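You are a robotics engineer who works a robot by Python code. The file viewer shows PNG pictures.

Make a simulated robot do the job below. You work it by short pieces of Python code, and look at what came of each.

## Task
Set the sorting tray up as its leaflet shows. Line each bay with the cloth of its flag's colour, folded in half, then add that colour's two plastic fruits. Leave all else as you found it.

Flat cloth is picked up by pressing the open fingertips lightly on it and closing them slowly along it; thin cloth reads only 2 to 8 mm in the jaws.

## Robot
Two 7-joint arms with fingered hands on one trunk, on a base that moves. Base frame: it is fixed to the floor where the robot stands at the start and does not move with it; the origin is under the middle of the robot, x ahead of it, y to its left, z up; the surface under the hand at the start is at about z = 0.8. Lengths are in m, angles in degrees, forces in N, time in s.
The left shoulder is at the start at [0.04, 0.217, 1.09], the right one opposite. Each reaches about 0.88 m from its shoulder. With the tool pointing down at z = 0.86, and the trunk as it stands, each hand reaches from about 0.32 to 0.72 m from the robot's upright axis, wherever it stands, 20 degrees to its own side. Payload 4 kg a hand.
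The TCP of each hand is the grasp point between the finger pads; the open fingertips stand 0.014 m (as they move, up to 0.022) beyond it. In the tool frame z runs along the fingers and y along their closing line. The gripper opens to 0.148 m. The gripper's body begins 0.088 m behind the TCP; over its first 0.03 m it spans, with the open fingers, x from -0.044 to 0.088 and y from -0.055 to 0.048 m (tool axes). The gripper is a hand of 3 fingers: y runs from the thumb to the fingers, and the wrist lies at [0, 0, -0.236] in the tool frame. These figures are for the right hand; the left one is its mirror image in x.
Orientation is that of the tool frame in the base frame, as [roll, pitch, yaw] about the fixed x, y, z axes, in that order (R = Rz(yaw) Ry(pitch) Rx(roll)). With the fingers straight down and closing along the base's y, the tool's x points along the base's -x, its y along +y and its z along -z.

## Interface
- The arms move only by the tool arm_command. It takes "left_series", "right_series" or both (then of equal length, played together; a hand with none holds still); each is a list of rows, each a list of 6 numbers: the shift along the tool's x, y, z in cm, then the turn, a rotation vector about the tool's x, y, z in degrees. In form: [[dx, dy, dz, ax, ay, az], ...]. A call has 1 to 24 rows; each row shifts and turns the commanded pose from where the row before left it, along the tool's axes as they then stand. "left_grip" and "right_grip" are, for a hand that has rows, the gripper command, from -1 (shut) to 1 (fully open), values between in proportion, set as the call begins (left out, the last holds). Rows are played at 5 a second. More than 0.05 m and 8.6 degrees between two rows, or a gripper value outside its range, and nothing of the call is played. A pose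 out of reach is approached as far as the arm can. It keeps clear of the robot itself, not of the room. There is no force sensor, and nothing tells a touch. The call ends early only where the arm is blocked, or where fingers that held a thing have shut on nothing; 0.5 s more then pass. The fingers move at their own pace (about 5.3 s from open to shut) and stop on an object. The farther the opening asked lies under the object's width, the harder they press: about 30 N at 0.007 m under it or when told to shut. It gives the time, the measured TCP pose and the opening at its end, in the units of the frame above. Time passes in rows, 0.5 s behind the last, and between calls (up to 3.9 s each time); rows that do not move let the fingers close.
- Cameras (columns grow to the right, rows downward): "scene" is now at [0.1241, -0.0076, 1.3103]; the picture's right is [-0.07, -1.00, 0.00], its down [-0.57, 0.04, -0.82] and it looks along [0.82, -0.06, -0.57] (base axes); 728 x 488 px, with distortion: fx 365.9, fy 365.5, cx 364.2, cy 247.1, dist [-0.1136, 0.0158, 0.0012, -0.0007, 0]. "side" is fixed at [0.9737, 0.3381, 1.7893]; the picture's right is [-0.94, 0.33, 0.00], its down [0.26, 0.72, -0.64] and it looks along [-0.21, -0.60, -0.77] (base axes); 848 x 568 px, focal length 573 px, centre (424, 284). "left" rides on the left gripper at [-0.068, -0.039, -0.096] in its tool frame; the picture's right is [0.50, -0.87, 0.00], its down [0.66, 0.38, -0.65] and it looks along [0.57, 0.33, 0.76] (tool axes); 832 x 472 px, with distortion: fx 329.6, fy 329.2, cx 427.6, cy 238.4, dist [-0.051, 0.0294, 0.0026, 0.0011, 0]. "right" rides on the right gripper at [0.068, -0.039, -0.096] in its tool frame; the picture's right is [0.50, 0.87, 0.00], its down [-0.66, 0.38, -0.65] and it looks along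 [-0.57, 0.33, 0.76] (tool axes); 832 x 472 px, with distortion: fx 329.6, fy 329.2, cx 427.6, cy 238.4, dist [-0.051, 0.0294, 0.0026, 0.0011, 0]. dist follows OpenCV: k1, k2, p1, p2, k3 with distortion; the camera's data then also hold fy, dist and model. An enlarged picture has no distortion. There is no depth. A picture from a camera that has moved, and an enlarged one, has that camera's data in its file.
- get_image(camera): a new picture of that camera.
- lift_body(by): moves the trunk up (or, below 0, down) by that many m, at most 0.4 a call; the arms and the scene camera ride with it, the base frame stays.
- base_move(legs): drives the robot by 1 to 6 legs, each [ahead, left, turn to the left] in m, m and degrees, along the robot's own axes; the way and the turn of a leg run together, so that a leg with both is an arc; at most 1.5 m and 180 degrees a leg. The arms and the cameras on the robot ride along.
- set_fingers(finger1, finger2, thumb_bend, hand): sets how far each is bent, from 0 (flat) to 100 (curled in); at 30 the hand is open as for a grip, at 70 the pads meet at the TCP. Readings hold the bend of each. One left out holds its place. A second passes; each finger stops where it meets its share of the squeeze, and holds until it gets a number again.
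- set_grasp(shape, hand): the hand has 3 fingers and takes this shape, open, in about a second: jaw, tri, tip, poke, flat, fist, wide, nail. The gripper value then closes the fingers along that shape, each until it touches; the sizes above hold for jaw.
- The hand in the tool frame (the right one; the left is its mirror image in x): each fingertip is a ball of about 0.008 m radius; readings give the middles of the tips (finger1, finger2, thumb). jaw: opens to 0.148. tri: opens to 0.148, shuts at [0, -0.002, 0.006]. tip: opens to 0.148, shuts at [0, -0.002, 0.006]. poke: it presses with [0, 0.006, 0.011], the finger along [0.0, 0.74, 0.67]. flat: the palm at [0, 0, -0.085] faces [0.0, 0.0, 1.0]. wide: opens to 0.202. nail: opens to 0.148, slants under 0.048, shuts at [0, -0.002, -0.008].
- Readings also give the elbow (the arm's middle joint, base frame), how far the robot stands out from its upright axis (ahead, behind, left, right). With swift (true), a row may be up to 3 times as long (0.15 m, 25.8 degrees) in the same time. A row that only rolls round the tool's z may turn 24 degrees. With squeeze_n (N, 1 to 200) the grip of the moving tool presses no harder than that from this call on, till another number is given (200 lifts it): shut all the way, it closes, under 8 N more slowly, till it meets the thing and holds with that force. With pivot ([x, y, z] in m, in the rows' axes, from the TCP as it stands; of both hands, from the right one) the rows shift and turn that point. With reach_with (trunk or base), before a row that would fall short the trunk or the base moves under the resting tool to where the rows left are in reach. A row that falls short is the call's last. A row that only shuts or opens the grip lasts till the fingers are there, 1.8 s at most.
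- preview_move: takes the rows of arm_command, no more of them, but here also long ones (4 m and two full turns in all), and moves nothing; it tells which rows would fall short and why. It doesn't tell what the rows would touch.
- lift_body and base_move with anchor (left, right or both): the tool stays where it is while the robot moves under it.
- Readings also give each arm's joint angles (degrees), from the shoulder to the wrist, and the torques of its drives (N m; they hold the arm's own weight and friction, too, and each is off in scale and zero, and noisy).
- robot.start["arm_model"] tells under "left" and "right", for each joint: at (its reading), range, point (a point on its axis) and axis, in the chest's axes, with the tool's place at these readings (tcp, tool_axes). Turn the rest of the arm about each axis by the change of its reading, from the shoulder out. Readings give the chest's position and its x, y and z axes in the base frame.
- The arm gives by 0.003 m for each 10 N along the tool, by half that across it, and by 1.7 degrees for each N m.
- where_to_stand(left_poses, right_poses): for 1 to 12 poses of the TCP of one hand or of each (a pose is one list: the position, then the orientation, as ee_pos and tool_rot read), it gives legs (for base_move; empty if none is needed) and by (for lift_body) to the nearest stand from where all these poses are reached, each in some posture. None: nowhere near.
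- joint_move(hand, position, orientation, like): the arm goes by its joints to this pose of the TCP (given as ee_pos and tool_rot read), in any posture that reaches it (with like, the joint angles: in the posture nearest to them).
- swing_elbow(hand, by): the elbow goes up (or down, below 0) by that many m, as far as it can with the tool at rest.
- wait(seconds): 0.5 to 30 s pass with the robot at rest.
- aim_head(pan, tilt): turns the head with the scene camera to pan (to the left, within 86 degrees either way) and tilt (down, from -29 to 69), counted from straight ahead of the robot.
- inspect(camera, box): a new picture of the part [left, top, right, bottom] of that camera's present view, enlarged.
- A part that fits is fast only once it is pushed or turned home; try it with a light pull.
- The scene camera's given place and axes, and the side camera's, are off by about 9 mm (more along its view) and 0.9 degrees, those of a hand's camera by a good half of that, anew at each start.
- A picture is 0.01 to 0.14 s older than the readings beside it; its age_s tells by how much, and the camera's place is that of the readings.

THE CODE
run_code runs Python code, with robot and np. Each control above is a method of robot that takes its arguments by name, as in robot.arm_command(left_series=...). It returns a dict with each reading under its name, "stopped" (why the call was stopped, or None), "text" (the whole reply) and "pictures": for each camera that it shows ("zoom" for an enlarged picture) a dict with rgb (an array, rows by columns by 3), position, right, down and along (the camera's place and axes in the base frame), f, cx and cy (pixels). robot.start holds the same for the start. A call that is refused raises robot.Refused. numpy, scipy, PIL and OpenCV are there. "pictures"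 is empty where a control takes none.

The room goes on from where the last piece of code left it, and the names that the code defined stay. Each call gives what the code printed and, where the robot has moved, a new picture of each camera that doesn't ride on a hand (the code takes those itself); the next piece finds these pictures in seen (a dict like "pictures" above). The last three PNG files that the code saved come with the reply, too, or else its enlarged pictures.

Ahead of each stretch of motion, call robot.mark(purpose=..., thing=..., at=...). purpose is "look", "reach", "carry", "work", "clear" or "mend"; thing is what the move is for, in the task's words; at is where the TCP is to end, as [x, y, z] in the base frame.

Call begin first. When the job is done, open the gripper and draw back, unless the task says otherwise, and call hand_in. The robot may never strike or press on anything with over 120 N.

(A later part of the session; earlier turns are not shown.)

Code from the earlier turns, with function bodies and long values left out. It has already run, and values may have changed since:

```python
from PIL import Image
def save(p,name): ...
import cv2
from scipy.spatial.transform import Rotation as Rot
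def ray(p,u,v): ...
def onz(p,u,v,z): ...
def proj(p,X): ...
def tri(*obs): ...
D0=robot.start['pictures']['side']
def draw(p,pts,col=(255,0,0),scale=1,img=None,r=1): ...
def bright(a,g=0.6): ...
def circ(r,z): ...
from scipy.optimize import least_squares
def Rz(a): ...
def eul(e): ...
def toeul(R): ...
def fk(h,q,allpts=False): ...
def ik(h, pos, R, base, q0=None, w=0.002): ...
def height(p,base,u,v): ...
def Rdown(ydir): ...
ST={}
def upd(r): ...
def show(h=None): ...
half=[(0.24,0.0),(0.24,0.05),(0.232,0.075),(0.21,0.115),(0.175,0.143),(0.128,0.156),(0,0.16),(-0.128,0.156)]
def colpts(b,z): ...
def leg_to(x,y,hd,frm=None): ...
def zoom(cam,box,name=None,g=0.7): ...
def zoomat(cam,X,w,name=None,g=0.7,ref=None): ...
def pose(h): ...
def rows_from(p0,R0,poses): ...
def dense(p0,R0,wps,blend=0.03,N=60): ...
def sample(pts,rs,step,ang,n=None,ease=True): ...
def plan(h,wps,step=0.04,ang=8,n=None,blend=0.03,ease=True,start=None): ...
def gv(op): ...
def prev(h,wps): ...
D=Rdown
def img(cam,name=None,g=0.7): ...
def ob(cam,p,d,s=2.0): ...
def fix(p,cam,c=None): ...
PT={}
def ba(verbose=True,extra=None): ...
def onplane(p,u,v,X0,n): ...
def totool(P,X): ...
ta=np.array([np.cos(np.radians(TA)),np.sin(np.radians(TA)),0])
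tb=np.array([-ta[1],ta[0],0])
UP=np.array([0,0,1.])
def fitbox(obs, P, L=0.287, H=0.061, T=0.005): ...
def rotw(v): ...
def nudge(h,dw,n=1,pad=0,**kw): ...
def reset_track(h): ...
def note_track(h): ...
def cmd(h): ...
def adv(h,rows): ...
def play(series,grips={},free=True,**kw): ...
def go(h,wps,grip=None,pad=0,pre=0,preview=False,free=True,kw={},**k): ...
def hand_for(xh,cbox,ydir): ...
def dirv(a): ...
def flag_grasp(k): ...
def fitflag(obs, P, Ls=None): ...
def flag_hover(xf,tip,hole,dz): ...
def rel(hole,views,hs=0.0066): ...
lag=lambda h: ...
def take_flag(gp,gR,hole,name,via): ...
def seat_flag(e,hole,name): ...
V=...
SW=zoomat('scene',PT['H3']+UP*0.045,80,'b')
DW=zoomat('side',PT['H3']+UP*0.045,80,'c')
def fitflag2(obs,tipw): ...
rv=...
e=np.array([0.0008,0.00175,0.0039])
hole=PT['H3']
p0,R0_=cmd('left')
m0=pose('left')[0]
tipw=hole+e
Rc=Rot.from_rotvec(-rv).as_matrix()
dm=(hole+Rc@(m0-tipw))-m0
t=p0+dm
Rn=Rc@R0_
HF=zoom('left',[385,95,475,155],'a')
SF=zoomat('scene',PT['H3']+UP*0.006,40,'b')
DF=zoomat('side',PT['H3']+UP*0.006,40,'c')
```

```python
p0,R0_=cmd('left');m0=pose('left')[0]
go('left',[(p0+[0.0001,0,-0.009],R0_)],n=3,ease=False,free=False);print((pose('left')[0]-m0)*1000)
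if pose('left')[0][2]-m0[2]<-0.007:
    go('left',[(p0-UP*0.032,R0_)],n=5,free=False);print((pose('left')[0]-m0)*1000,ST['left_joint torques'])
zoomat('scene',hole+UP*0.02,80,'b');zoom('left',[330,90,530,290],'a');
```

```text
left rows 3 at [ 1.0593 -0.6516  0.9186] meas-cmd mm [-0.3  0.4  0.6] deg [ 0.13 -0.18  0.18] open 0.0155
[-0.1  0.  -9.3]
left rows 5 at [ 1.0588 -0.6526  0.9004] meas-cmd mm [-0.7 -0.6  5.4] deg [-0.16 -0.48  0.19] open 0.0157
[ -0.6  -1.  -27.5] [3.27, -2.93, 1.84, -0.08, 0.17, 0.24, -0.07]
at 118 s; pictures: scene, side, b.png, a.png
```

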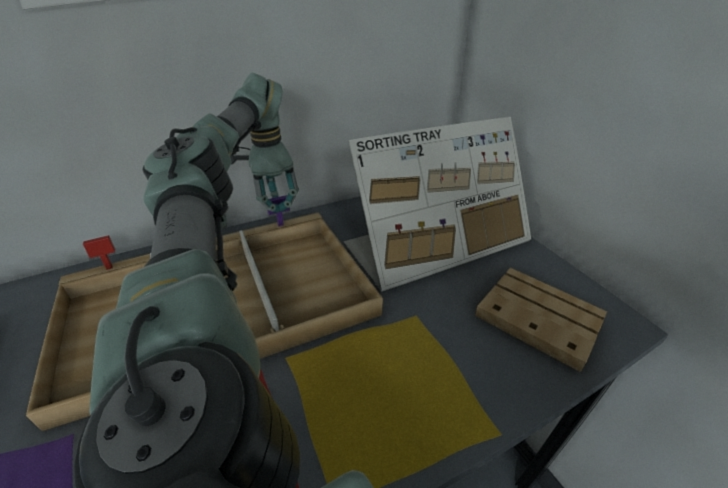

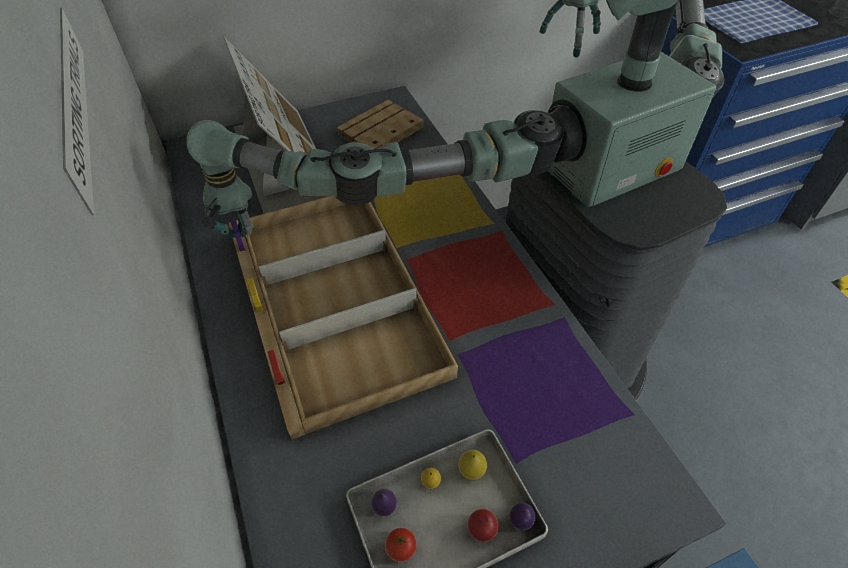

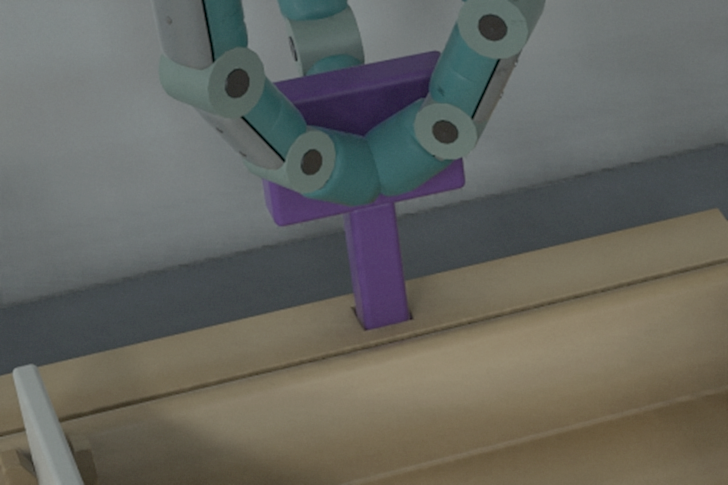

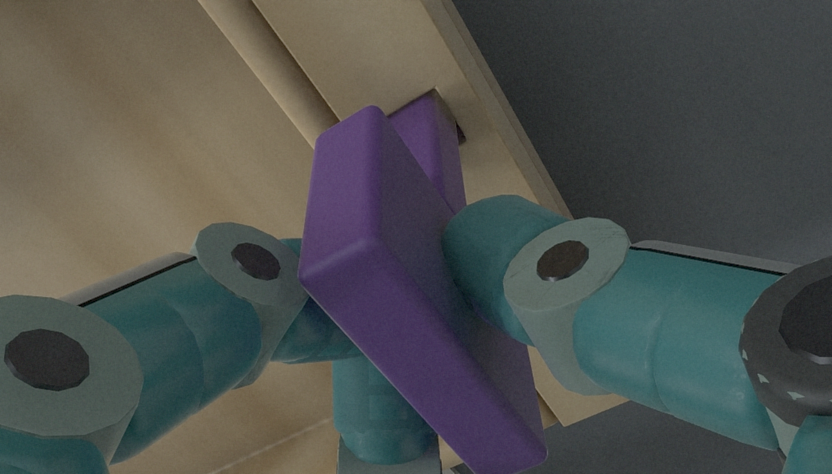

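```python
BAY={k:np.r_[(PT['H'+n_]-ta*0.1675)[:2],0.809] for k,n_ in (('r','1'),('y','2'),('p','3'))};print(BAY)
def leanR(beta,gam,yaw=0):
    z=-UP+np.tan(np.radians(beta))*ta-np.tan(np.radians(gam))*tb;z/=np.linalg.norm(z)
    y=Rz(yaw)@tb;y=y-z*(y@z);y/=np.linalg.norm(y);return np.c_[np.cross(y,z),y,z]
EDGE0=np.array([0.437,-0.489,0]);EN=dirv(3.0)
HP=np.array([(x,s*y,0) for x,y in half[:-1] for s in(1,-1)]+[(-x,s*y,0) for x,y in half[:-1] for s in(1,-1)])
def clearance(b): return -(((HP@Rz(b[2]).T+[b[0],b[1],0])-EDGE0)@EN).max()
def stand(lat_pt,lat,hd,gap=0.03):
    b=np.array(lat_pt)*[1,1,0]+tb*lat;b=b-EN*((b-EDGE0)@EN)
    c=clearance((b[0],b[1],hd));b=b+EN*(c-gap);return (float(b[0]),float(b[1]),hd)
def toCur(B,p,R,dz=0):
    c=ST['robot x, y, heading'];M=Rz(c[2]-B[2])
    return M@(np.array(p)-[B[0],B[1],0])+[c[0],c[1],dz],M@R
def prev2(B,L,Rr):
    a={}
    for h,w in (('left',L),('right',Rr)):
        a[h+'_series']=rows_from(*pose(h),[toCur(B,*x) if B else (np.array(x[0]),x[1]) for x in w])
    t=robot.preview_move(**a)['text'];return [l for l in t.split('\n') if 'fingertips' not in l]
C=BAY['y'];cc=np.array([0.595,-0.70,0])
def seq(C,cc,bl,gl,br,gr,sp=0.09,off=-0.005):
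    L=[];Rr=[]
    for z in (0.95,0.815,1.0):
        L.append((cc+tb*sp+UP*z,D(183)));Rr.append((cc-tb*sp+UP*z,D(183)))
    mid=(cc+C*[1,1,0])/2+UP*1.0;dv=dirv(45)
    L.append((mid+dv*sp,Rz(45)@leanR(bl/3,0)));Rr.append((mid-dv*sp,Rz(45)@leanR(br/3,0)))
    for lat,h_ in ((-0.02,0.19),(-0.07,0.115),(0.035,0.035)):
        L.append((C+ta*(off+sp)+tb*lat+UP*h_,leanR(bl,gl)));Rr.append((C+ta*(off-sp)+tb*lat+UP*h_,leanR(br,gr)))
    return L,Rr
for hd in (-15,-22,-30):
  for lat in (0.0,0.05):
    B=stand(C,lat,hd)
    for bl,gl,br,gr in ((25,10,20,0),):
        L,Rr=seq(C,cc,bl,gl,br,gr)
        Rb=Rz(hd);sh={h:np.array([B[0],B[1],1.09])+Rb@[0.04,s*0.217,0] for h,s in(('left',1),('right',-1))}
        print(hd,lat,np.round(B,3),[[round(float(np.linalg.norm(p-R[:,2]*0.236-sh[h])),3) for p,R in W[-3:]] for h,W in(('left',L),('right',Rr))],prev2(B,L,Rr))
```

```text
{'r': array([ 0.877 , -0.2884,  0.809 ]), 'y': array([ 0.888 , -0.4747,  0.809 ]), 'p': array([ 0.8992, -0.6608,  0.809 ])}
-15 0.0 [  0.164  -0.513 -15.   ] [[0.643, 0.649, 0.619], [0.625, 0.6, 0.631]] ['left hand would fall short: row 6 (row 6: the arm is stretched; short by 0.023 m and 0.0 degrees; another posture of the arm reaches the last pose; with reach_with the robot looks for a place from which the rows are in reach)', 'right hand would fall short: row 7 (row 7: joint 2 at its end (1 is at the shoulder); short by 0.017 m and 0.0 degrees; no clear posture reaches the last pose from here; it does with the base 0.1 m ahead and 0.0 to the left; it does with the tool turned by [-5.0, -14.0, 4.0] degrees about the base axes; with reach_with the robot looks for a place from which the rows are in reach)']
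-15 0.05 [  0.161  -0.463 -15.   ] [[0.658, 0.668, 0.631], [0.611, 0.59, 0.613]] ['left hand would fall short: row 5, 6, 7 (row 5: the arm is stretched; short by 0.037 m and 11.0 degrees; another posture of the arm reaches the last pose; with reach_with the robot looks for a place from which the rows are in reach)']
-22 0.0 [  0.166  -0.513 -22.   ] [[0.616, 0.621, 0.592], [0.646, 0.622, 0.652]] ['right hand would fall short: row 5, 6, 7 (row 5: joint 2 at its end (1 is at the shoulder); short by 0.029 m and 7.0 degrees; no clear posture reaches the last pose from here; it does with the base 0.071 m ahead and 0.071 to the left; it does with the tool turned by [-6.0, -28.0, 7.0] degrees about the base axes; with reach_with the robot looks for a place from which the rows are in reach)']
-22 0.05 [  0.163  -0.463 -22.   ] [[0.631, 0.64, 0.603], [0.633, 0.613, 0.635]] ['right hand would fall short: row 7 (row 7: joint 2 at its end (1 is at the shoulder); short by 0.038 m and 0.0 degrees; no clear posture reaches the last pose from here; it does with the base 0.1 m ahead and 0.0 to the left; it does with the tool turned by [-3.0, -14.0, 4.0] degrees about the base axes; with reach_with the robot looks for a place from which the rows are in reach)']
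-30 0.0 [  0.169  -0.512 -30.   ] [[0.585, 0.589, 0.562], [0.668, 0.646, 0.673]] ['right hand would fall short: row 5, 6, 7 (row 5: joint 2 at its end (1 is at the shoulder); short by 0.086 m and 21.0 degrees; no clear posture reaches the last pose from here; it does with the base 0.0 m ahead and 0.1 to the left; it does with the tool turned by [-2.0, -29.0, 7.0] degrees about the base axes; with reach_with the robot looks for a place from which the rows are in reach)']
-30 0.05 [  0.166  -0.462 -30.   ] [[0.599, 0.607, 0.572], [0.656, 0.637, 0.657]] ['right hand would fall short: row 5, 6, 7 (row 5: joint 2 at its end (1 is at the shoulder); short by 0.055 m and 13.0 degrees; no clear posture reaches the last pose from here; it does with the base 0.071 m ahead and 0.071 to the left; it does with the tool turned by [-2.0, -29.0, 7.0] degrees about the base axes; with reach_with the robot looks for a place from which the rows are in reach)']
at 118 s; pictures: scene, side
```

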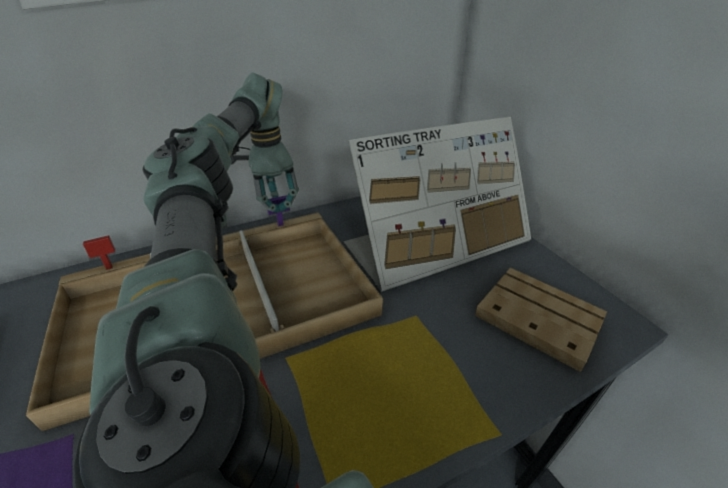

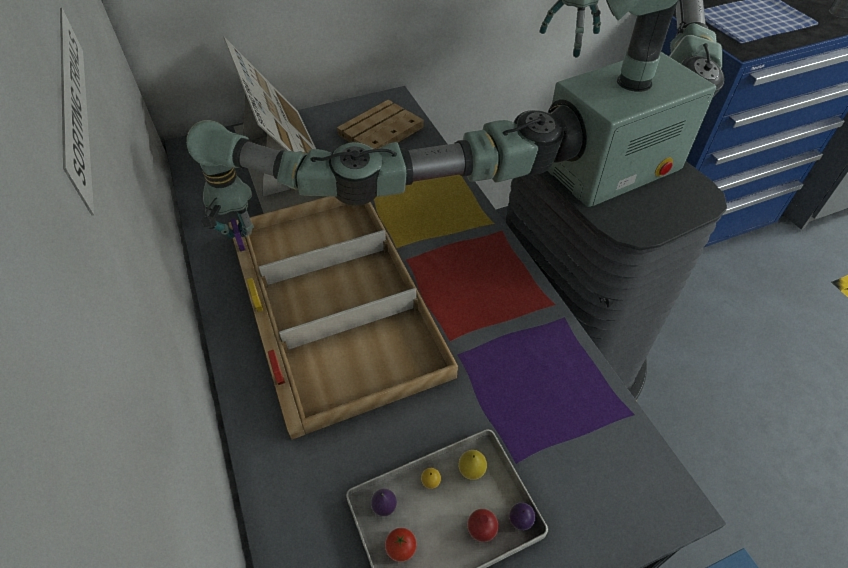

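```python
import time
B=stand(C,0.05,-15)
print(prev2(B,[(cc+tb*0.1+UP*0.95,D(183)),(cc+tb*0.03+UP*0.95,D(183))],[(cc-tb*0.1+UP*0.95,D(183)),(cc-tb*0.03+UP*0.95,D(183))]))
for sp in (0.05,0.06,0.07,0.08):print(sp,prev2(B,[(cc+tb*0.1+UP*0.95,D(183)),(cc+tb*sp+UP*0.95,D(183))],[(cc-tb*0.1+UP*0.95,D(183)),(cc-tb*sp+UP*0.95,D(183))]))
t0=time.time()
for hd in (-10,-15,-20):
  for lat in (0.03,0.07,0.11):
    B=stand(C,lat,hd)
    for bl,gl,br,gr in ((30,10,20,0),(35,15,20,0),(35,15,28,0)):
        L,Rr=seq(C,cc,bl,gl,br,gr)
        Rb=Rz(hd);sh={h:np.array([B[0],B[1],1.09])+Rb@[0.04,s*0.217,0] for h,s in(('left',1),('right',-1))}
        print(hd,lat,(bl,gl,br,gr),[[round(float(np.linalg.norm(p-R[:,2]*0.236-sh[h])),3) for p,R in W[-3:]] for h,W in(('left',L),('right',Rr))],[s[:110] for s in prev2(B,L,Rr)])
print(time.time()-t0)
```

```text
['left hand would fall short: row 2 (row 2: the arm would meet the other arm; short by 0.015 m and 0.0 degrees; another posture of the arm reaches the last pose; with reach_with the robot looks for a place from which the rows are in reach)', 'right hand would fall short: row 2 (row 2: the arm would meet the other arm; short by 0.012 m and 0.0 degrees; another posture of the arm reaches the last pose; with reach_with the robot looks for a place from which the rows are in reach)']
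0.05 ['every row is in reach']
0.06 ['every row is in reach']
0.07 ['every row is in reach']
0.08 ['every row is in reach']
-10 0.03 (30, 10, 20, 0) [[0.654, 0.664, 0.629], [0.6, 0.576, 0.604]] ['left hand would fall short: row 5, 6, 7 (row 5: the arm is stretched; short by 0.026 m and 7.0 degrees; anothe', 'right hand would fall short: row 5 (row 5: the arm would meet the other arm; short by 0.005 m and 1.0 degrees;']
-10 0.03 (35, 15, 20, 0) [[0.632, 0.643, 0.612], [0.6, 0.576, 0.604]] ['every row is in reach']
-10 0.03 (35, 15, 28, 0) [[0.632, 0.643, 0.612], [0.569, 0.546, 0.577]] ['every row is in reach']
-10 0.07 (30, 10, 20, 0) [[0.668, 0.681, 0.641], [0.59, 0.569, 0.59]] ['left hand would fall short: row 5, 6, 7 (row 5: the arm is stretched; short by 0.15 m and 44.0 degrees; anothe', 'right hand would fall short: row 5, 6, 7 (row 5: the arm would meet the other arm; short by 0.062 m and 15.0 d']
-10 0.07 (35, 15, 20, 0) [[0.646, 0.66, 0.622], [0.59, 0.569, 0.59]] ['left hand would fall short: row 5, 6 (row 5: the arm is stretched; short by 0.005 m and 1.0 degrees; another p']
-10 0.07 (35, 15, 28, 0) [[0.646, 0.66, 0.622], [0.558, 0.538, 0.563]] ['left hand would fall short: row 5, 6 (row 5: the arm is stretched; short by 0.005 m and 1.0 degrees; another p']
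-10 0.11 (30, 10, 20, 0) [[0.685, 0.7, 0.654], [0.582, 0.565, 0.579]] ['left hand would fall short: row 4, 5, 6, 7 (row 4: the arm is stretched; short by 0.046 m and 9.0 degrees; no ', 'right hand would fall short: row 5, 6, 7 (row 5: the arm would meet the other arm; short by 0.145 m and 35.0 d']
-10 0.11 (35, 15, 20, 0) [[0.662, 0.679, 0.636], [0.582, 0.565, 0.579]] ['left hand would fall short: row 4, 5, 6, 7 (row 4: the arm is stretched; short by 0.046 m and 9.0 degrees; ano', 'right hand would fall short: row 5, 6 (row 5: the arm would meet the other arm; short by 0.146 m and 36.0 degr']
-10 0.11 (35, 15, 28, 0) [[0.662, 0.679, 0.636], [0.551, 0.534, 0.551]] ['left hand would fall short: row 4, 5, 6, 7 (row 4: the arm is stretched; short by 0.046 m and 9.0 degrees; ano', 'right hand would fall short: row 5 (row 5: the arm would meet the other arm; short by 0.09 m and 23.0 degrees;']
-15 0.03 (30, 10, 20, 0) [[0.634, 0.644, 0.609], [0.616, 0.593, 0.62]] ['every row is in reach']
-15 0.03 (35, 15, 20, 0) [[0.612, 0.623, 0.592], [0.616, 0.593, 0.62]] ['every row is in reach']
-15 0.03 (35, 15, 28, 0) [[0.612, 0.623, 0.592], [0.585, 0.563, 0.593]] ['every row is in reach']
-15 0.07 (30, 10, 20, 0) [[0.648, 0.661, 0.62], [0.607, 0.587, 0.607]] ['left hand would fall short: row 5, 6 (row 5: the arm is stretched; short by 0.012 m and 3.0 degrees; another p']
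-15 0.07 (35, 15, 20, 0) [[0.626, 0.64, 0.602], [0.607, 0.587, 0.607]] ['every row is in reach']
-15 0.07 (35, 15, 28, 0) [[0.626, 0.64, 0.602], [0.575, 0.556, 0.579]] ['every row is in reach']
-15 0.11 (30, 10, 20, 0) [[0.664, 0.68, 0.634], [0.599, 0.583, 0.596]] ['left hand would fall short: row 4, 5, 6, 7 (row 4: the arm is stretched; short by 0.004 m and 1.0 degrees; ano', 'right hand would fall short: row 5, 6 (row 5: the arm would meet the other arm; short by 0.045 m and 11.0 degr']
-15 0.11 (35, 15, 20, 0) [[0.642, 0.658, 0.615], [0.599, 0.583, 0.596]] ['left hand would fall short: row 6 (row 6: the arm is stretched; short by 0.067 m and 0.0 degrees; another post']
-15 0.11 (35, 15, 28, 0) [[0.642, 0.658, 0.615], [0.568, 0.552, 0.568]] ['left hand would fall short: row 6 (row 6: the arm is stretched; short by 0.067 m and 0.0 degrees; another post']
-20 0.03 (30, 10, 20, 0) [[0.614, 0.624, 0.59], [0.632, 0.61, 0.636]] ['right hand would fall short: row 7 (row 7: joint 2 at its end (1 is at the shoulder); short by 0.038 m and 0.0']
-20 0.03 (35, 15, 20, 0) [[0.593, 0.603, 0.572], [0.632, 0.61, 0.636]] ['right hand would fall short: row 7 (row 7: joint 2 at its end (1 is at the shoulder); short by 0.038 m and 0.0']
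-20 0.03 (35, 15, 28, 0) [[0.593, 0.603, 0.572], [0.601, 0.58, 0.608]] ['every row is in reach']
-20 0.07 (30, 10, 20, 0) [[0.628, 0.641, 0.601], [0.623, 0.604, 0.623]] ['every row is in reach']
-20 0.07 (35, 15, 20, 0) [[0.606, 0.62, 0.583], [0.623, 0.604, 0.623]] ['every row is in reach']
-20 0.07 (35, 15, 28, 0) [[0.606, 0.62, 0.583], [0.592, 0.573, 0.595]] ['every row is in reach']
-20 0.11 (30, 10, 20, 0) [[0.645, 0.66, 0.614], [0.616, 0.6, 0.613]] ['left hand would fall short: row 6 (row 6: the arm is stretched; short by 0.087 m and 0.0 degrees; another post']
-20 0.11 (35, 15, 20, 0) [[0.622, 0.638, 0.595], [0.616, 0.6, 0.613]] ['every row is in reach']
-20 0.11 (35, 15, 28, 0) [[0.622, 0.638, 0.595], [0.584, 0.569, 0.584]] ['every row is in reach']
15.850333213806152
at 118 s; pictures: scene, side
```

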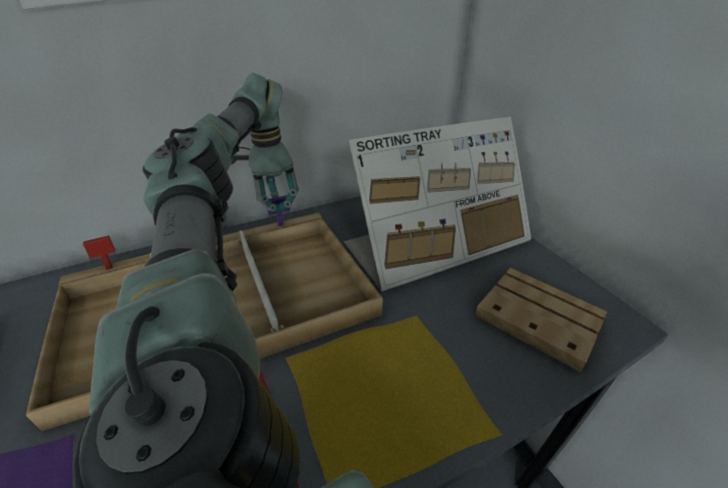

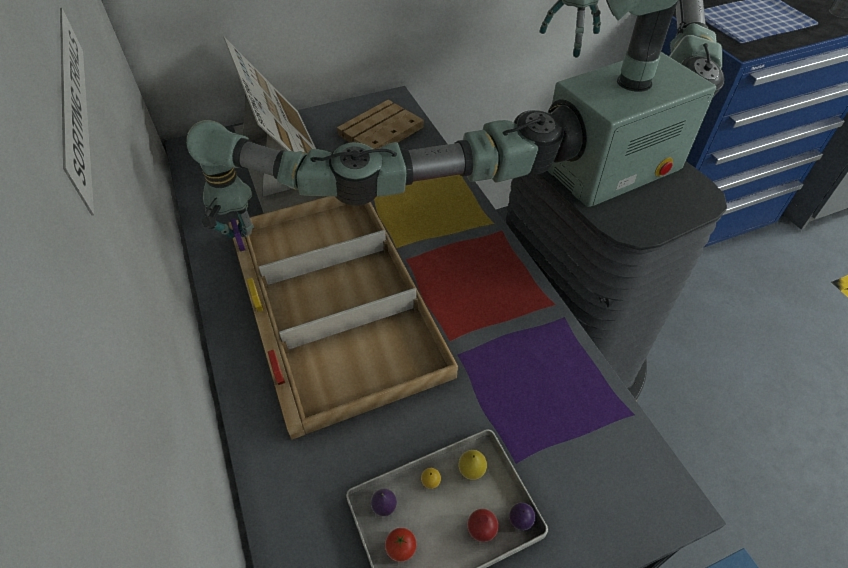

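```python
def finger_chain(rt):
    B_=np.array([0.036,-0.09]);Ls=(0.051,0.033,0.024)
    def ch(x):
        a=x[0];p=B_.copy();out=[p.copy()]
        for L_,da in zip(Ls,(0,x[1],x[1]*0.585)):
            a-=da;p=p+L_*np.array([np.sin(a),np.cos(a)]);out.append(p.copy())
        return np.array(out)
    s=least_squares(lambda x:ch(x)[-1]-[rt,0.006],[0.4,0.6],bounds=([-1,0],[1.5,2]));return ch(s.x)
_FC={}
def hand_spheres(h,r1,r2,rt):
    S=[];sg=1 if h=='right' else -1
    for r_,d in ((r1,(sg*.866,.5)),(r2,(-sg*.866,.5)),(rt,(0,-1))):
        k=round(r_,3)
        if k not in _FC:_FC[k]=finger_chain(k)
        c=_FC[k]
        for i in range(3):
            for t in np.linspace(0,1,5)[:-1]:
                q=c[i]+(c[i+1]-c[i])*t;S.append((d[0]*q[0],d[1]*q[0],q[1],0.0115 if i<2 else 0.0115-0.003*t))
        S.append((d[0]*c[3][0],d[1]*c[3][0],c[3][1],0.008))
        S.append((d[0]*0.036,d[1]*0.036,-0.105,0.019))
    for a in np.radians(np.arange(0,360,30)): S.append((0.028*np.cos(a),0.028*np.sin(a),-0.108,0.019))
    S+=[(0,0,-0.14,0.042),(0,0,-0.18,0.04),(0,0,-0.236,0.06),(sg*0.072,-0.041,-0.103,0.023)]
    return np.array(S)
TC=BAY['y']*[1,1,0]
BOX={'near':(-0.150,0,0.8235,0.005,0.287,0.0235),'far':(0.162,0,0.8235,0.017,0.287,0.0235),'left':(0,0.282,0.8235,0.155,0.005,0.0235),'right':(0,-0.282,0.8235,0.155,0.005,0.0235),
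 'd1':(0,0.0932,0.839,0.144,0.003,0.03),'d2':(0,-0.0932,0.839,0.144,0.003,0.03),'floor':(0,0,0.8045,0.15,0.28,0.0045)}
for i,b_ in enumerate((0.1864,0,-0.1864)): BOX['flag%d'%i]=(0.1675,b_,0.899,0.006,0.025,0.019)
for sa in(1,-1):
    for sb in (1,-1): BOX['rib%d%d'%(sa,sb)]=(sa*0.141,sb*0.0932,0.828,0.004,0.011,0.019)
def hand_clear(h,p,R,r=(0.008,0.008,0.008),skip=('floor',)):
    S=hand_spheres(h,*r);X=np.array(p)+S[:,:3]@R.T-TC;Xl=np.c_[X@ta,X@tb,X[:,2]];out={}
    for k,b in BOX.items():
        q=np.abs(Xl-b[:3])-b[3:];d=np.linalg.norm(np.maximum(q,0),axis=1)+np.minimum(q.max(1),0)-S[:,3];out[k]=d.min()
    k=min((k for k in out if k not in skip),key=out.get)
    return k,round(out[k]*1000),round(out['floor']*1000)
C=BAY['y']
for h_ in (0.03,0.04,0.05):
  for lat in (0.025,0.04):
    print('h',h_,'lat',lat,'L',[hand_clear('left',C+ta*0.095+tb*lat+UP*h_,leanR(b,g,y),(0.015,)*3) for b,g,y in((33,12,0),(33,5,0),(35,0,0))],'R',[hand_clear('right',C-ta*0.10+tb*lat+UP*h_,leanR(b,g,y),(0.015,)*3) for b,g,y in((22,0,0),(22,0,-25),(17,0,0),(22,10,0))])
```

```text
h 0.03 lat 0.025 L [('far', 22, 9), ('far', 23, 9), ('far', 25, 10)] R [('near', -7, 12), ('near', 4, 13), ('near', -4, 12), ('near', -7, 11)]
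h 0.03 lat 0.04 L [('d1', 7, 9), ('d1', 12, 9), ('d1', 15, 10)] R [('near', -7, 12), ('d1', 1, 13), ('near', -4, 12), ('near', -7, 11)]
h 0.04 lat 0.025 L [('d1', 23, 19), ('far', 26, 19), ('far', 27, 20)] R [('near', 0, 22), ('near', 10, 23), ('near', 2, 22), ('near', -1, 21)]
h 0.04 lat 0.04 L [('d1', 8, 19), ('d1', 12, 19), ('d1', 15, 20)] R [('near', 0, 22), ('d1', 3, 23), ('near', 2, 22), ('near', -1, 21)]
h 0.05 lat 0.025 L [('d1', 24, 29), ('d1', 27, 29), ('d1', 30, 30)] R [('near', 7, 32), ('near', 16, 33), ('near', 9, 32), ('near', 6, 31)]
h 0.05 lat 0.04 L [('d1', 9, 29), ('d1', 12, 29), ('d1', 15, 30)] R [('near', 7, 32), ('d1', 7, 33), ('near', 9, 32), ('near', 6, 31)]
at 118 s; pictures: none, as the robot has not moved
```

```python
def mask(p,k):
    hsv=cv2.cvtColor(cv2.GaussianBlur(np.ascontiguousarray(p['rgb']).astype('uint8'),(3,3),0),cv2.COLOR_RGB2HSV);H_,S_,V_=[hsv[...,i].astype(int) for i in range(3)]
    m={'r':((H_<7)|(H_>172))&(S_>110),'y':(H_>21)&(H_<32)&(S_>150),'p':(H_>122)&(H_<150)&(S_>80)}[k]
    return cv2.morphologyEx(m.astype('uint8'),cv2.MORPH_OPEN,np.ones((3,3),'uint8'))
def outline(p,cam,k,z):
    cs,_=cv2.findContours(mask(p,k),cv2.RETR_EXTERNAL,cv2.CHAIN_APPROX_NONE);c=max(cs,key=cv2.contourArea)[:,0]
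    q=fix(p,cam);return np.array([onz(q,u,v,z) for u,v in c[::2]])
CL={}
for k in 'yrp':
    O=outline(D0,'side',k,0.802)[:,:2].astype('float32');M=cv2.moments(O);c=np.array([M['m10'],M['m01']])/M['m00']
    cor=[O[np.argmax((O-c)@dirv(a)[:2])] for a in(48,138,228,318)]
    ang=np.degrees(np.mean([np.arctan2(*(cor[0]-cor[1])[::-1]),np.arctan2(*(cor[3]-cor[2])[::-1]),np.arctan2(*(cor[0]-cor[3])[::-1])-np.pi/2,np.arctan2(*(cor[1]-cor[2])[::-1])-np.pi/2]))
    CL[k]=(np.r_[c,0],ang);print(k,c,np.sqrt(M['m00']),ang,np.round(cor,3).tolist())
Sx=img('scene');O=outline(Sx,'scene','y',0.802)[:,:2].astype('float32');M=cv2.moments(O);print('head view of yellow',M['m10']/M['m00'],M['m01']/M['m00'],np.sqrt(M['m00']))
def arc(b,leg,n=20):
    out=[];x=np.array([b[0],b[1],0.]);h_=b[2]
    for i in range(n):
        x=x+Rz(h_+leg[2]/n/2)@[leg[0]/n,leg[1]/n,0];h_+=leg[2]/n;out.append((x[0],x[1],h_))
    return out
BY=stand(BAY['y'],0.05,-17);b=ST['robot x, y, heading'];print(BY,clearance(b))
lg=leg_to(*BY);print(lg,np.round([clearance(x) for x in arc(b,lg)],3))
zoomat('scene',(0.5,-0.66,0.8),150,'a');
```

```text
y [ 0.6056 -0.7046] 0.23707581429297436 -0.38907093 [[0.7200000286102295, -0.5870000123977661], [0.4830000102519989, -0.5910000205039978], [0.4830000102519989, -0.8149999976158142], [0.7179999947547913, -0.8220000267028809]]
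r [ 0.5876 -0.421 ] 0.24607310636788807 2.91696 [[0.699999988079071, -0.2930000126361847], [0.45399999618530273, -0.3070000112056732], [0.46799999475479126, -0.5450000166893005], [0.7120000123977661, -0.5360000133514404]]
p [ 0.5697 -0.1361] 0.24645196949546005 3.0773597 [[0.6800000071525574, -0.004999999888241291], [0.43799999356269836, -0.017000000923871994], [0.44999998807907104, -0.2619999945163727], [0.6949999928474426, -0.24899999797344208]]
head view of yellow 0.6054452307973893 -0.7074900146780897 0.24030130880856115
(0.16158763150985583, -0.46273265460498075, -17) 0.039423948226510644
[-0.0735540380010975, -0.02947090371583721, 63.7] [0.036 0.032 0.03  0.025 0.022 0.019 0.017 0.015 0.015 0.015 0.014 0.014 0.014 0.015 0.017 0.019 0.022 0.025 0.027 0.03 ]
at 118 s; pictures: a.png
```

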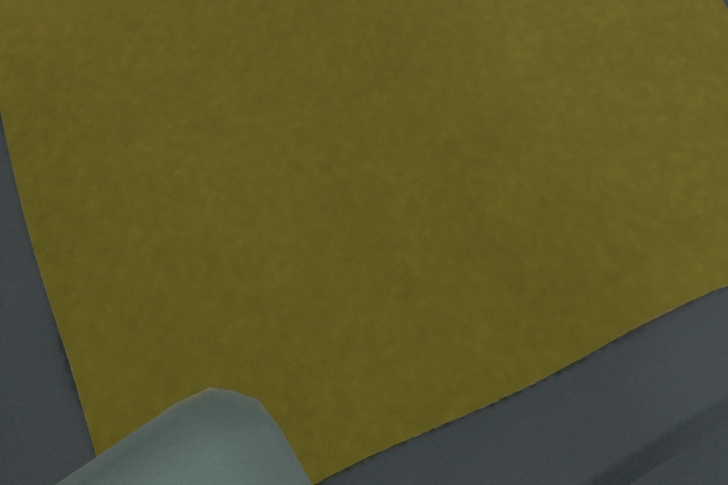

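```python
import matplotlib; matplotlib.use('Agg'); import matplotlib.pyplot as plt
def edge_pts(p,cam,k,z=0.802):
    a=cv2.GaussianBlur(np.ascontiguousarray(p['rgb']).astype('float32'),(0,0),1.2);R_,G_,B_=a[...,0],a[...,1],a[...,2]
    s={'y':(R_+G_)/2-B_,'r':R_-(G_+B_)/2,'p':(R_+B_)/2-G_}[k]/(a.sum(2)/3+5)
    th_={'y':0.40,'r':0.5,'p':0.3}[k]
    up=cv2.resize(s,None,fx=3,fy=3,interpolation=cv2.INTER_CUBIC)
    cs,_=cv2.findContours((up>th_).astype('uint8'),cv2.RETR_EXTERNAL,cv2.CHAIN_APPROX_NONE);c=(max(cs,key=cv2.contourArea)[::6,0]+.5)/3-.5
    q=fix(p,cam);return np.array([onz(q,u,v,z) for u,v in c])
fig,ax=plt.subplots(4,1,figsize=(11,9))
pz=zoomat('side',CL['p'][0]+UP*0.8,200);O=edge_pts(pz,'side','p')-CL['p'][0]
O=np.c_[O@dirv(3.08),O@dirv(93.08)]
for a_,(i,s) in zip(ax,((0,1),(0,-1),(1,1),(1,-1))):
    m=(O[:,i]*s>0.112)&(np.abs(O[:,1-i])<0.118);a_.plot(O[m,1-i]*1000,O[m,i]*1000,'.');a_.grid()
plt.tight_layout();plt.savefig('a.png',dpi=80)
py=zoom('scene',[270,300,520,488],'b');O=edge_pts(py,'scene','y')
print([O[np.argmax((O-CL['y'][0])@dirv(a))] for a in(48,138,228,318)])
```

```text
Traceback (most recent call last):
  File "code68", line 2, in <module>
    import matplotlib; matplotlib.use('Agg'); import matplotlib.pyplot as plt
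    ^^^^^^^^^^^^^^^^^
ModuleNotFoundError: No module named 'matplotlib'
at 118 s; pictures: none, as the robot has not moved
```

```python
def edge_pts(p,cam,k,z=0.802):
    a=cv2.GaussianBlur(np.ascontiguousarray(p['rgb']).astype('float32'),(0,0),1.2);R_,G_,B_=a[...,0],a[...,1],a[...,2]
    s={'y':(R_+G_)/2-B_,'r':R_-(G_+B_)/2,'p':(R_+B_)/2-G_}[k]/(a.sum(2)/3+5)
    th_={'y':0.40,'r':0.5,'p':0.3}[k]
    up=cv2.resize(s,None,fx=3,fy=3,interpolation=cv2.INTER_CUBIC)
    cs,_=cv2.findContours((up>th_).astype('uint8'),cv2.RETR_EXTERNAL,cv2.CHAIN_APPROX_NONE);c=(max(cs,key=cv2.contourArea)[::6,0]+.5)/3-.5
    q=fix(p,cam);return np.array([onz(q,u,v,z) for u,v in c])
pz=zoomat('side',CL['p'][0]+UP*0.8,200);O=edge_pts(pz,'side','p')-CL['p'][0]
O=np.c_[O@dirv(3.08),O@dirv(93.08)]
im=np.full((800,1000,3),255,'uint8')
for j,(i,s) in enumerate(((0,1),(0,-1),(1,1),(1,-1))):
    m=(O[:,i]*s>0.112)&(np.abs(O[:,1-i])<0.12)
    for x,y in zip(O[m,1-i],O[m,i]*s): cv2.circle(im,(int(500+x*4000),int(100+200*j-(y-0.124)*20000)),1,(0,0,0),-1)
Image.fromarray(im).save('a.png')
py=zoom('scene',[270,300,520,488],'b');O=edge_pts(py,'scene','y')
print([O[np.argmax((O-CL['y'][0])@dirv(a))] for a in(48,138,228,318)])
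```

```text
[array([ 0.7236, -0.5793,  0.802 ]), array([ 0.5099, -0.5808,  0.802 ]), array([ 0.4736, -0.8262,  0.802 ]), array([ 0.7246, -0.8259,  0.802 ])]
at 118 s; pictures: a.png, b.png
```

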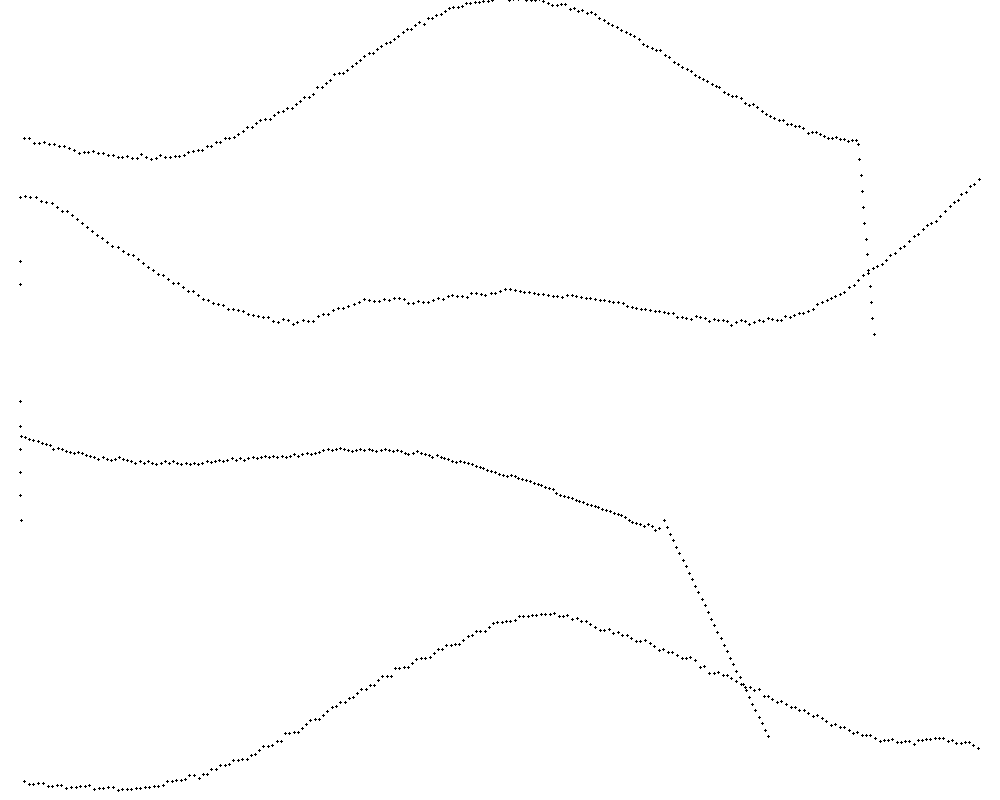

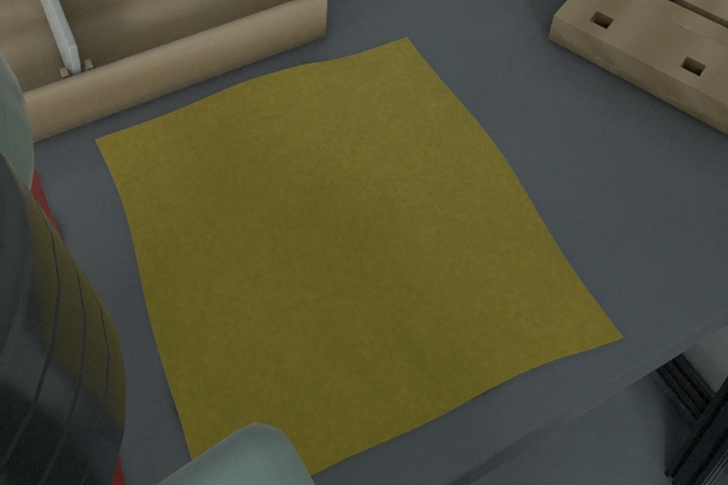

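```python
CL['y']=(np.array([0.599,-0.7026,0]),0.0)
robot.mark(purpose='clear',thing='purple flag',at=[1.059,-0.652,0.96])
p0,R0_=cmd('left')
go('left',[(p0+UP*0.005,R0_)],grip=gv(0.05),n=1,pad=2)
p0,R0_=cmd('left')
robot.mark(purpose='reach',thing='yellow cloth',at=[0.575,-0.607,0.83])
rows=plan('left',[(p0+UP*0.06,R0_),((0.90,-0.62,0.975),D(182)),((0.745,-0.595,0.975),D(180))],start=cmd('left'),step=0.042)
play({'left':rows,'right':[[0.]*6]*len(rows)},{'right':gv(0.05)})
b=ST['robot x, y, heading']
for mid in ((0.185,-0.485,-60),(0.178,-0.48,-52)):
    l1=leg_to(*mid);l2=leg_to(*BY,frm=mid);print(l1,l2,min(clearance(x) for x in arc(b,l1)+arc(mid,l2)))
zoomat('scene',PT['H2']+UP*0.0-ta*0.1,330,'a');
```

```text
left rows 3 at [ 1.0592 -0.6519  0.9008] meas-cmd mm [-0.3  0.1  0.8] deg [ 0.03 -0.18  0.28] open 0.0502
left rows 10 at [ 0.7443 -0.5948  0.9757] meas-cmd mm [-0.7  0.2  0.7] deg [ 0.2 -0.1 -0.1] open 0.0509
right rows 10 at [ 0.1167 -0.9298  1.0501] meas-cmd mm [-1.2  1.   0.9] deg [ 0.  -0.   0.1] open 0.0494
[-0.026009747330664648, -0.03726158996540442, 20.700000000000003] [-0.03295236639953812, 0.002920113102617725, 43.0] 0.02588847275821525
[-0.03615554476064423, -0.039987592636145285, 28.700000000000003] [-0.023672546841124176, 0.005011967976225307, 35.0] 0.027705408090732703
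at 123 s; pictures: scene, side, a.png
```

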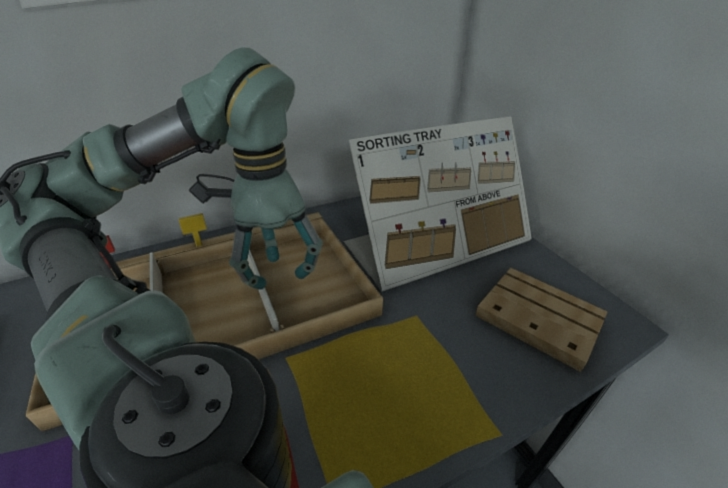

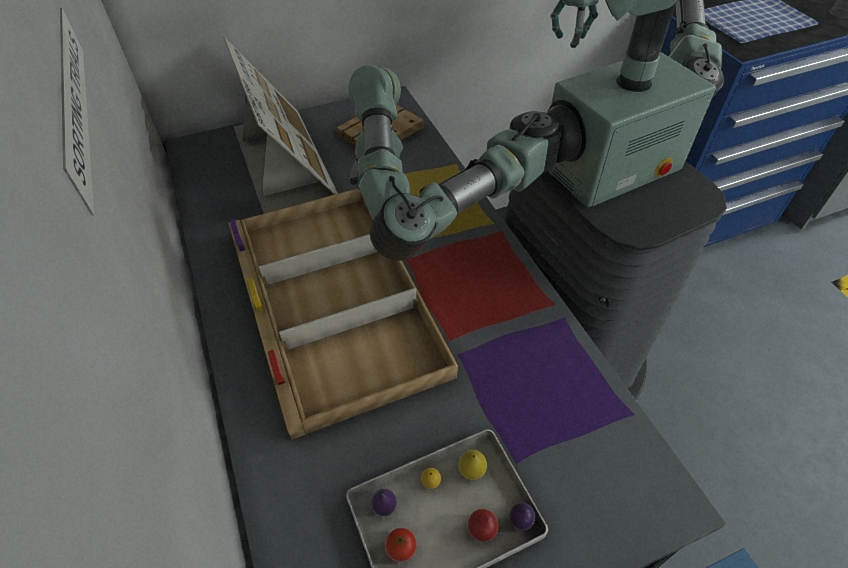

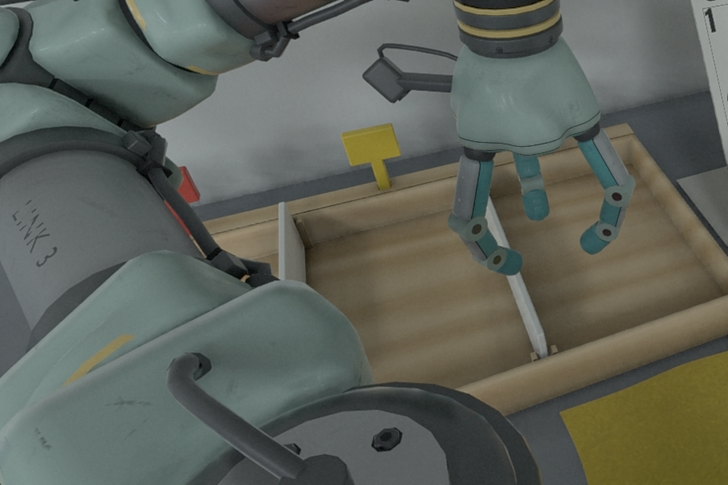

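```python
mid=(0.176,-0.48,-52);l1=leg_to(*mid);l2=leg_to(*BY,frm=mid)
r=upd(robot.base_move(legs=[l1,l2],anchor='left'))
print(clearance(ST['robot x, y, heading']))
robot.mark(purpose='look',thing='yellow cloth and middle bay',at=ST['left_ee_pos'])
r=upd(robot.aim_head(pan=5,tilt=42))
reset_track('left');reset_track('right');show()
```

```text
0.03124367775806408
t 133.9
robot x, y, heading [0.1602, -0.4576, -17.7]
chest position [0.1655, -0.4606, 1.0896]
left_ee_pos [0.7421, -0.6026, 0.9758]
left_tool_rot [-180.0, -0.1, -90.5]
left_opening 0.0509
left_joint angles [95.7, 6.7, -73.8, 58.2, -145.6, 136.3, 17.6]
left_elbow [0.615, -0.361, 1.135]
right_ee_pos [0.5, -0.758, 1.0498]
right_tool_rot [-180.0, -0.1, 162.4]
right_opening 0.0494
right_joint angles [109.9, 40.3, -78.3, 111.1, -117.0, 135.5, 115.1]
right_elbow [0.333, -0.964, 1.198]
at 134 s; pictures: scene, side
```

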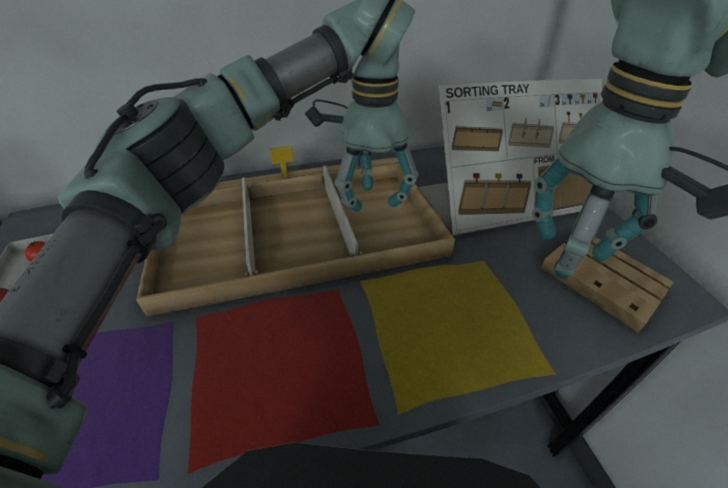

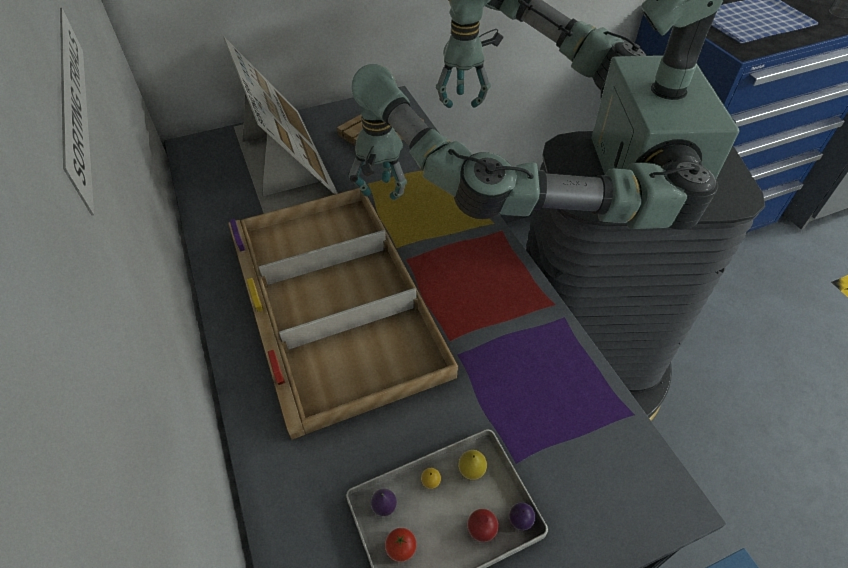

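```python
Sx=seen['scene']
pz=zoom('scene',[340,240,580,430],'a');O=edge_pts(pz,'scene','y')
print([O[np.argmax((O-CL['y'][0])@dirv(a))] for a in(48,138,228,318)])
m=np.abs(O[:,0]-0.599)<0.01;print(O[m][:,1].max(),O[m][:,1].min())
def lay_poses(C,lat,h_,aL=0.097,aR=-0.093,f=1.0,yawR=-12):
    return (C+ta*aL+tb*lat+UP*h_,leanR(34*f,12*f)),(C+ta*aR+tb*lat+UP*h_,leanR(22*f,0,yawR*f))
def cloth_seq(k):
    cc,ang=CL[k];u=dirv(ang);v=dirv(ang+90);C=BAY[k];L=[];Rr=[]
    g=cc-u*0.0215
    for z in (0.86,0.815,1.0):
        L.append((g+v*0.097+UP*z,D(180+ang)));Rr.append((g-v*0.093+UP*z,D(180+ang)))
    mid=(g+C*[1,1,0])/2+UP*1.0;dv=dirv(45)
    L.append((mid+dv*0.097,Rz(42)@leanR(15,5)));Rr.append((mid-dv*0.093,Rz(42)@leanR(8,0)))
    for lat,h_ in ((-0.02,0.19),(-0.07,0.115),(-0.02,0.07),(0.03,0.045),(0.03,0.15)):
        a,b=lay_poses(C,lat,h_);L.append(a);Rr.append(b)
    return L,Rr
L,Rr=cloth_seq('y');print(prev2(None,L,Rr))
for (p,R),(p2,R2) in zip(L[4:],Rr[4:]): print(hand_clear('left',p,R),hand_clear('right',p2,R2))
```

```text
[array([ 0.7237, -0.5801,  0.802 ]), array([ 0.4718, -0.5786,  0.802 ]), array([ 0.4738, -0.8257,  0.802 ]), array([ 0.7233, -0.8258,  0.802 ])]
-0.5800926833659786 -0.8332393802756737
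['every row is in reach']
('flag1', 89, 172) ('d2', 131, 174)
('d2', 43, 97) ('d2', 42, 99)
('flag1', 39, 52) ('near', 34, 54)
('d1', 20, 27) ('near', 17, 29)
('flag1', 60, 132) ('d1', 90, 134)
at 134 s; pictures: scene, side, a.png
```

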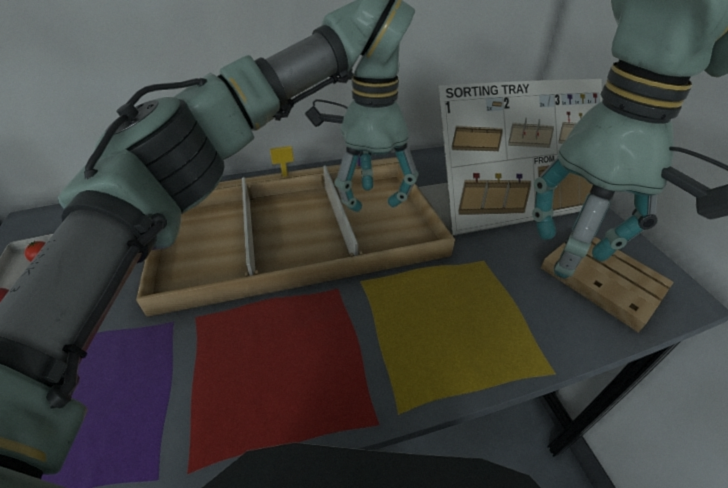

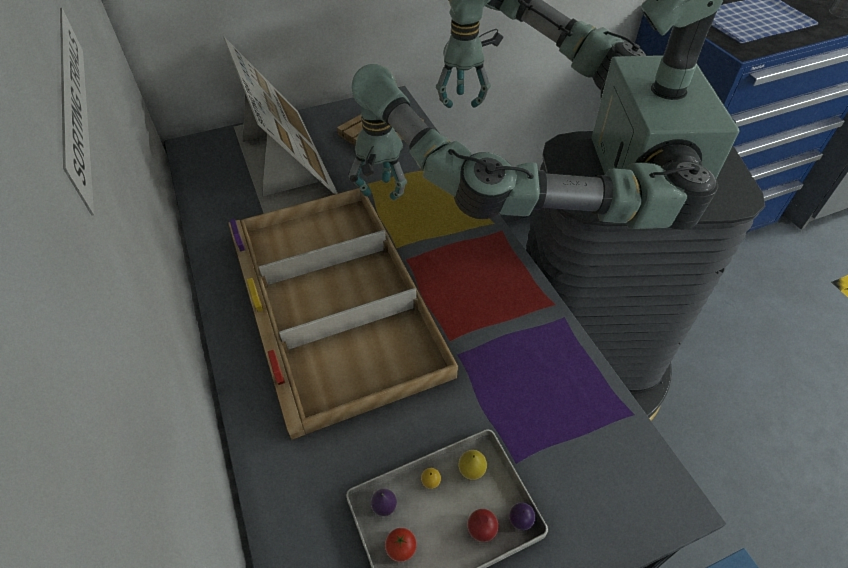

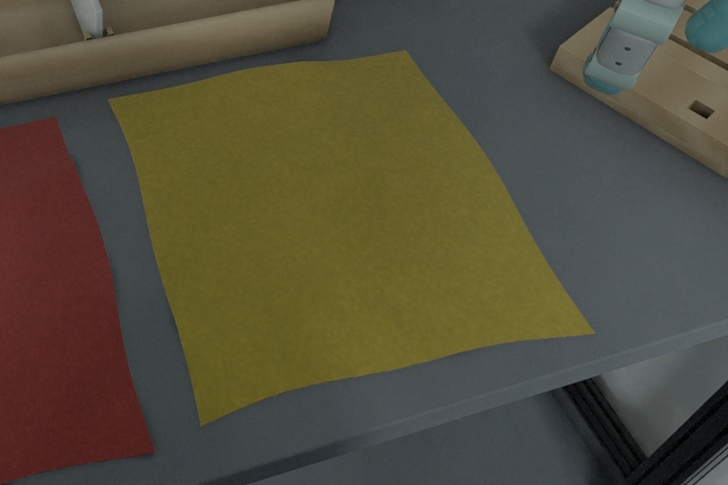

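```python
def go2(wl,wr,n=None,grips={},pad=0,free=True,preview=False,kw={},**k):
    if n is None: n=max(len(plan('left',wl,start=cmd('left'),**k)),len(plan('right',wr,start=cmd('right'),**k)))
    S={'left':plan('left',wl,start=cmd('left'),n=n,**k)+[[0.]*6]*pad,'right':plan('right',wr,start=cmd('right'),n=n,**k)+[[0.]*6]*pad}
    if preview:
        print(n,[l for l in robot.preview_move(left_series=S['left'][:24],right_series=S['right'][:24])['text'].split('\n') if 'fingertips' not in l]);return
    return play(S,grips,free,**kw)
def fingers(h,a=None,b=None,t=None):
    kw={k:v for k,v in (('finger1',a),('finger2',b),('thumb_bend',t)) if v is not None}
    r=upd(robot.set_fingers(hand=h,**kw));print(h,'t',ST['t'],ST[h+'_bend'],ST[h+'_fingertips'],ST[h+'_opening']);return r
CL['y']=(np.array([0.598,-0.704,0]),0.0)
L,Rr=cloth_seq('y')
robot.mark(purpose='reach',thing='yellow cloth',at=[float(x) for x in L[1][0]])
fingers('left',68,68,48);fingers('right',68,68,48)
pl=L[1][0]+UP*0.018;pr=Rr[1][0]+UP*0.018
go2([(pl+[0.03,0,0.07],L[0][1]),(pl,L[0][1])],[(pr+[0,0,0.06],Rr[0][1]),(pr,Rr[0][1])],preview=True)
go2([(pl+[0.03,0,0.07],L[0][1]),(pl,L[0][1])],[(pr+[0,0,0.06],Rr[0][1]),(pr,Rr[0][1])])
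show();print(ST['left_fingertips'],ST['right_fingertips'])
img('left','a');img('right','b');zoom('scene',[340,220,580,430],'c');
```

```text
left t 135.8 [68.0, 68.0, 48.0] [[-0.0109, 0.0059, 0.006], [0.0101, 0.0059, 0.006], [-0.0001, -0.0493, 0.0059]] 0.0402
right t 137.4 [68.0, 68.0, 48.0] [[0.0109, 0.0063, 0.0062], [-0.0104, 0.0055, 0.0064], [0.0002, -0.0494, 0.0061]] 0.0413
16 ['every row is in reach']
left rows 16 at [ 0.5764 -0.6041  0.8321] meas-cmd mm [-0.1  2.9 -0.9] deg [ 0.  -0.1  0. ] open 0.0402
right rows 16 at [ 0.5772 -0.7949  0.8331] meas-cmd mm [0.7 2.1 0.1] deg [ 0.1 -0.1 -0.1] open 0.0413
t 141.3
robot x, y, heading [0.1602, -0.4576, -17.7]
chest position [0.1653, -0.4605, 1.0911]
left_ee_pos [0.5764, -0.6041, 0.8321]
left_tool_rot [-179.9, 0.0, -90.0]
left_opening 0.0402
left_joint angles [79.0, 11.6, -79.8, 101.9, -142.8, 124.2, 62.8]
left_elbow [0.619, -0.33, 1.028]
right_ee_pos [0.5772, -0.7949, 0.8331]
right_tool_rot [-179.9, 0.1, -90.1]
right_opening 0.0413
right_joint angles [93.3, 39.4, -98.6, 102.4, -119.8, 99.7, 14.5]
right_elbow [0.356, -0.967, 1.105]
[[-0.0109, 0.0059, 0.006], [0.0101, 0.0059, 0.006], [-0.0001, -0.0493, 0.0059]] [[0.0109, 0.0063, 0.0062], [-0.0104, 0.0055, 0.0064], [0.0002, -0.0494, 0.0061]]
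at 141 s; pictures: scene, side, a.png, b.png, c.png
```

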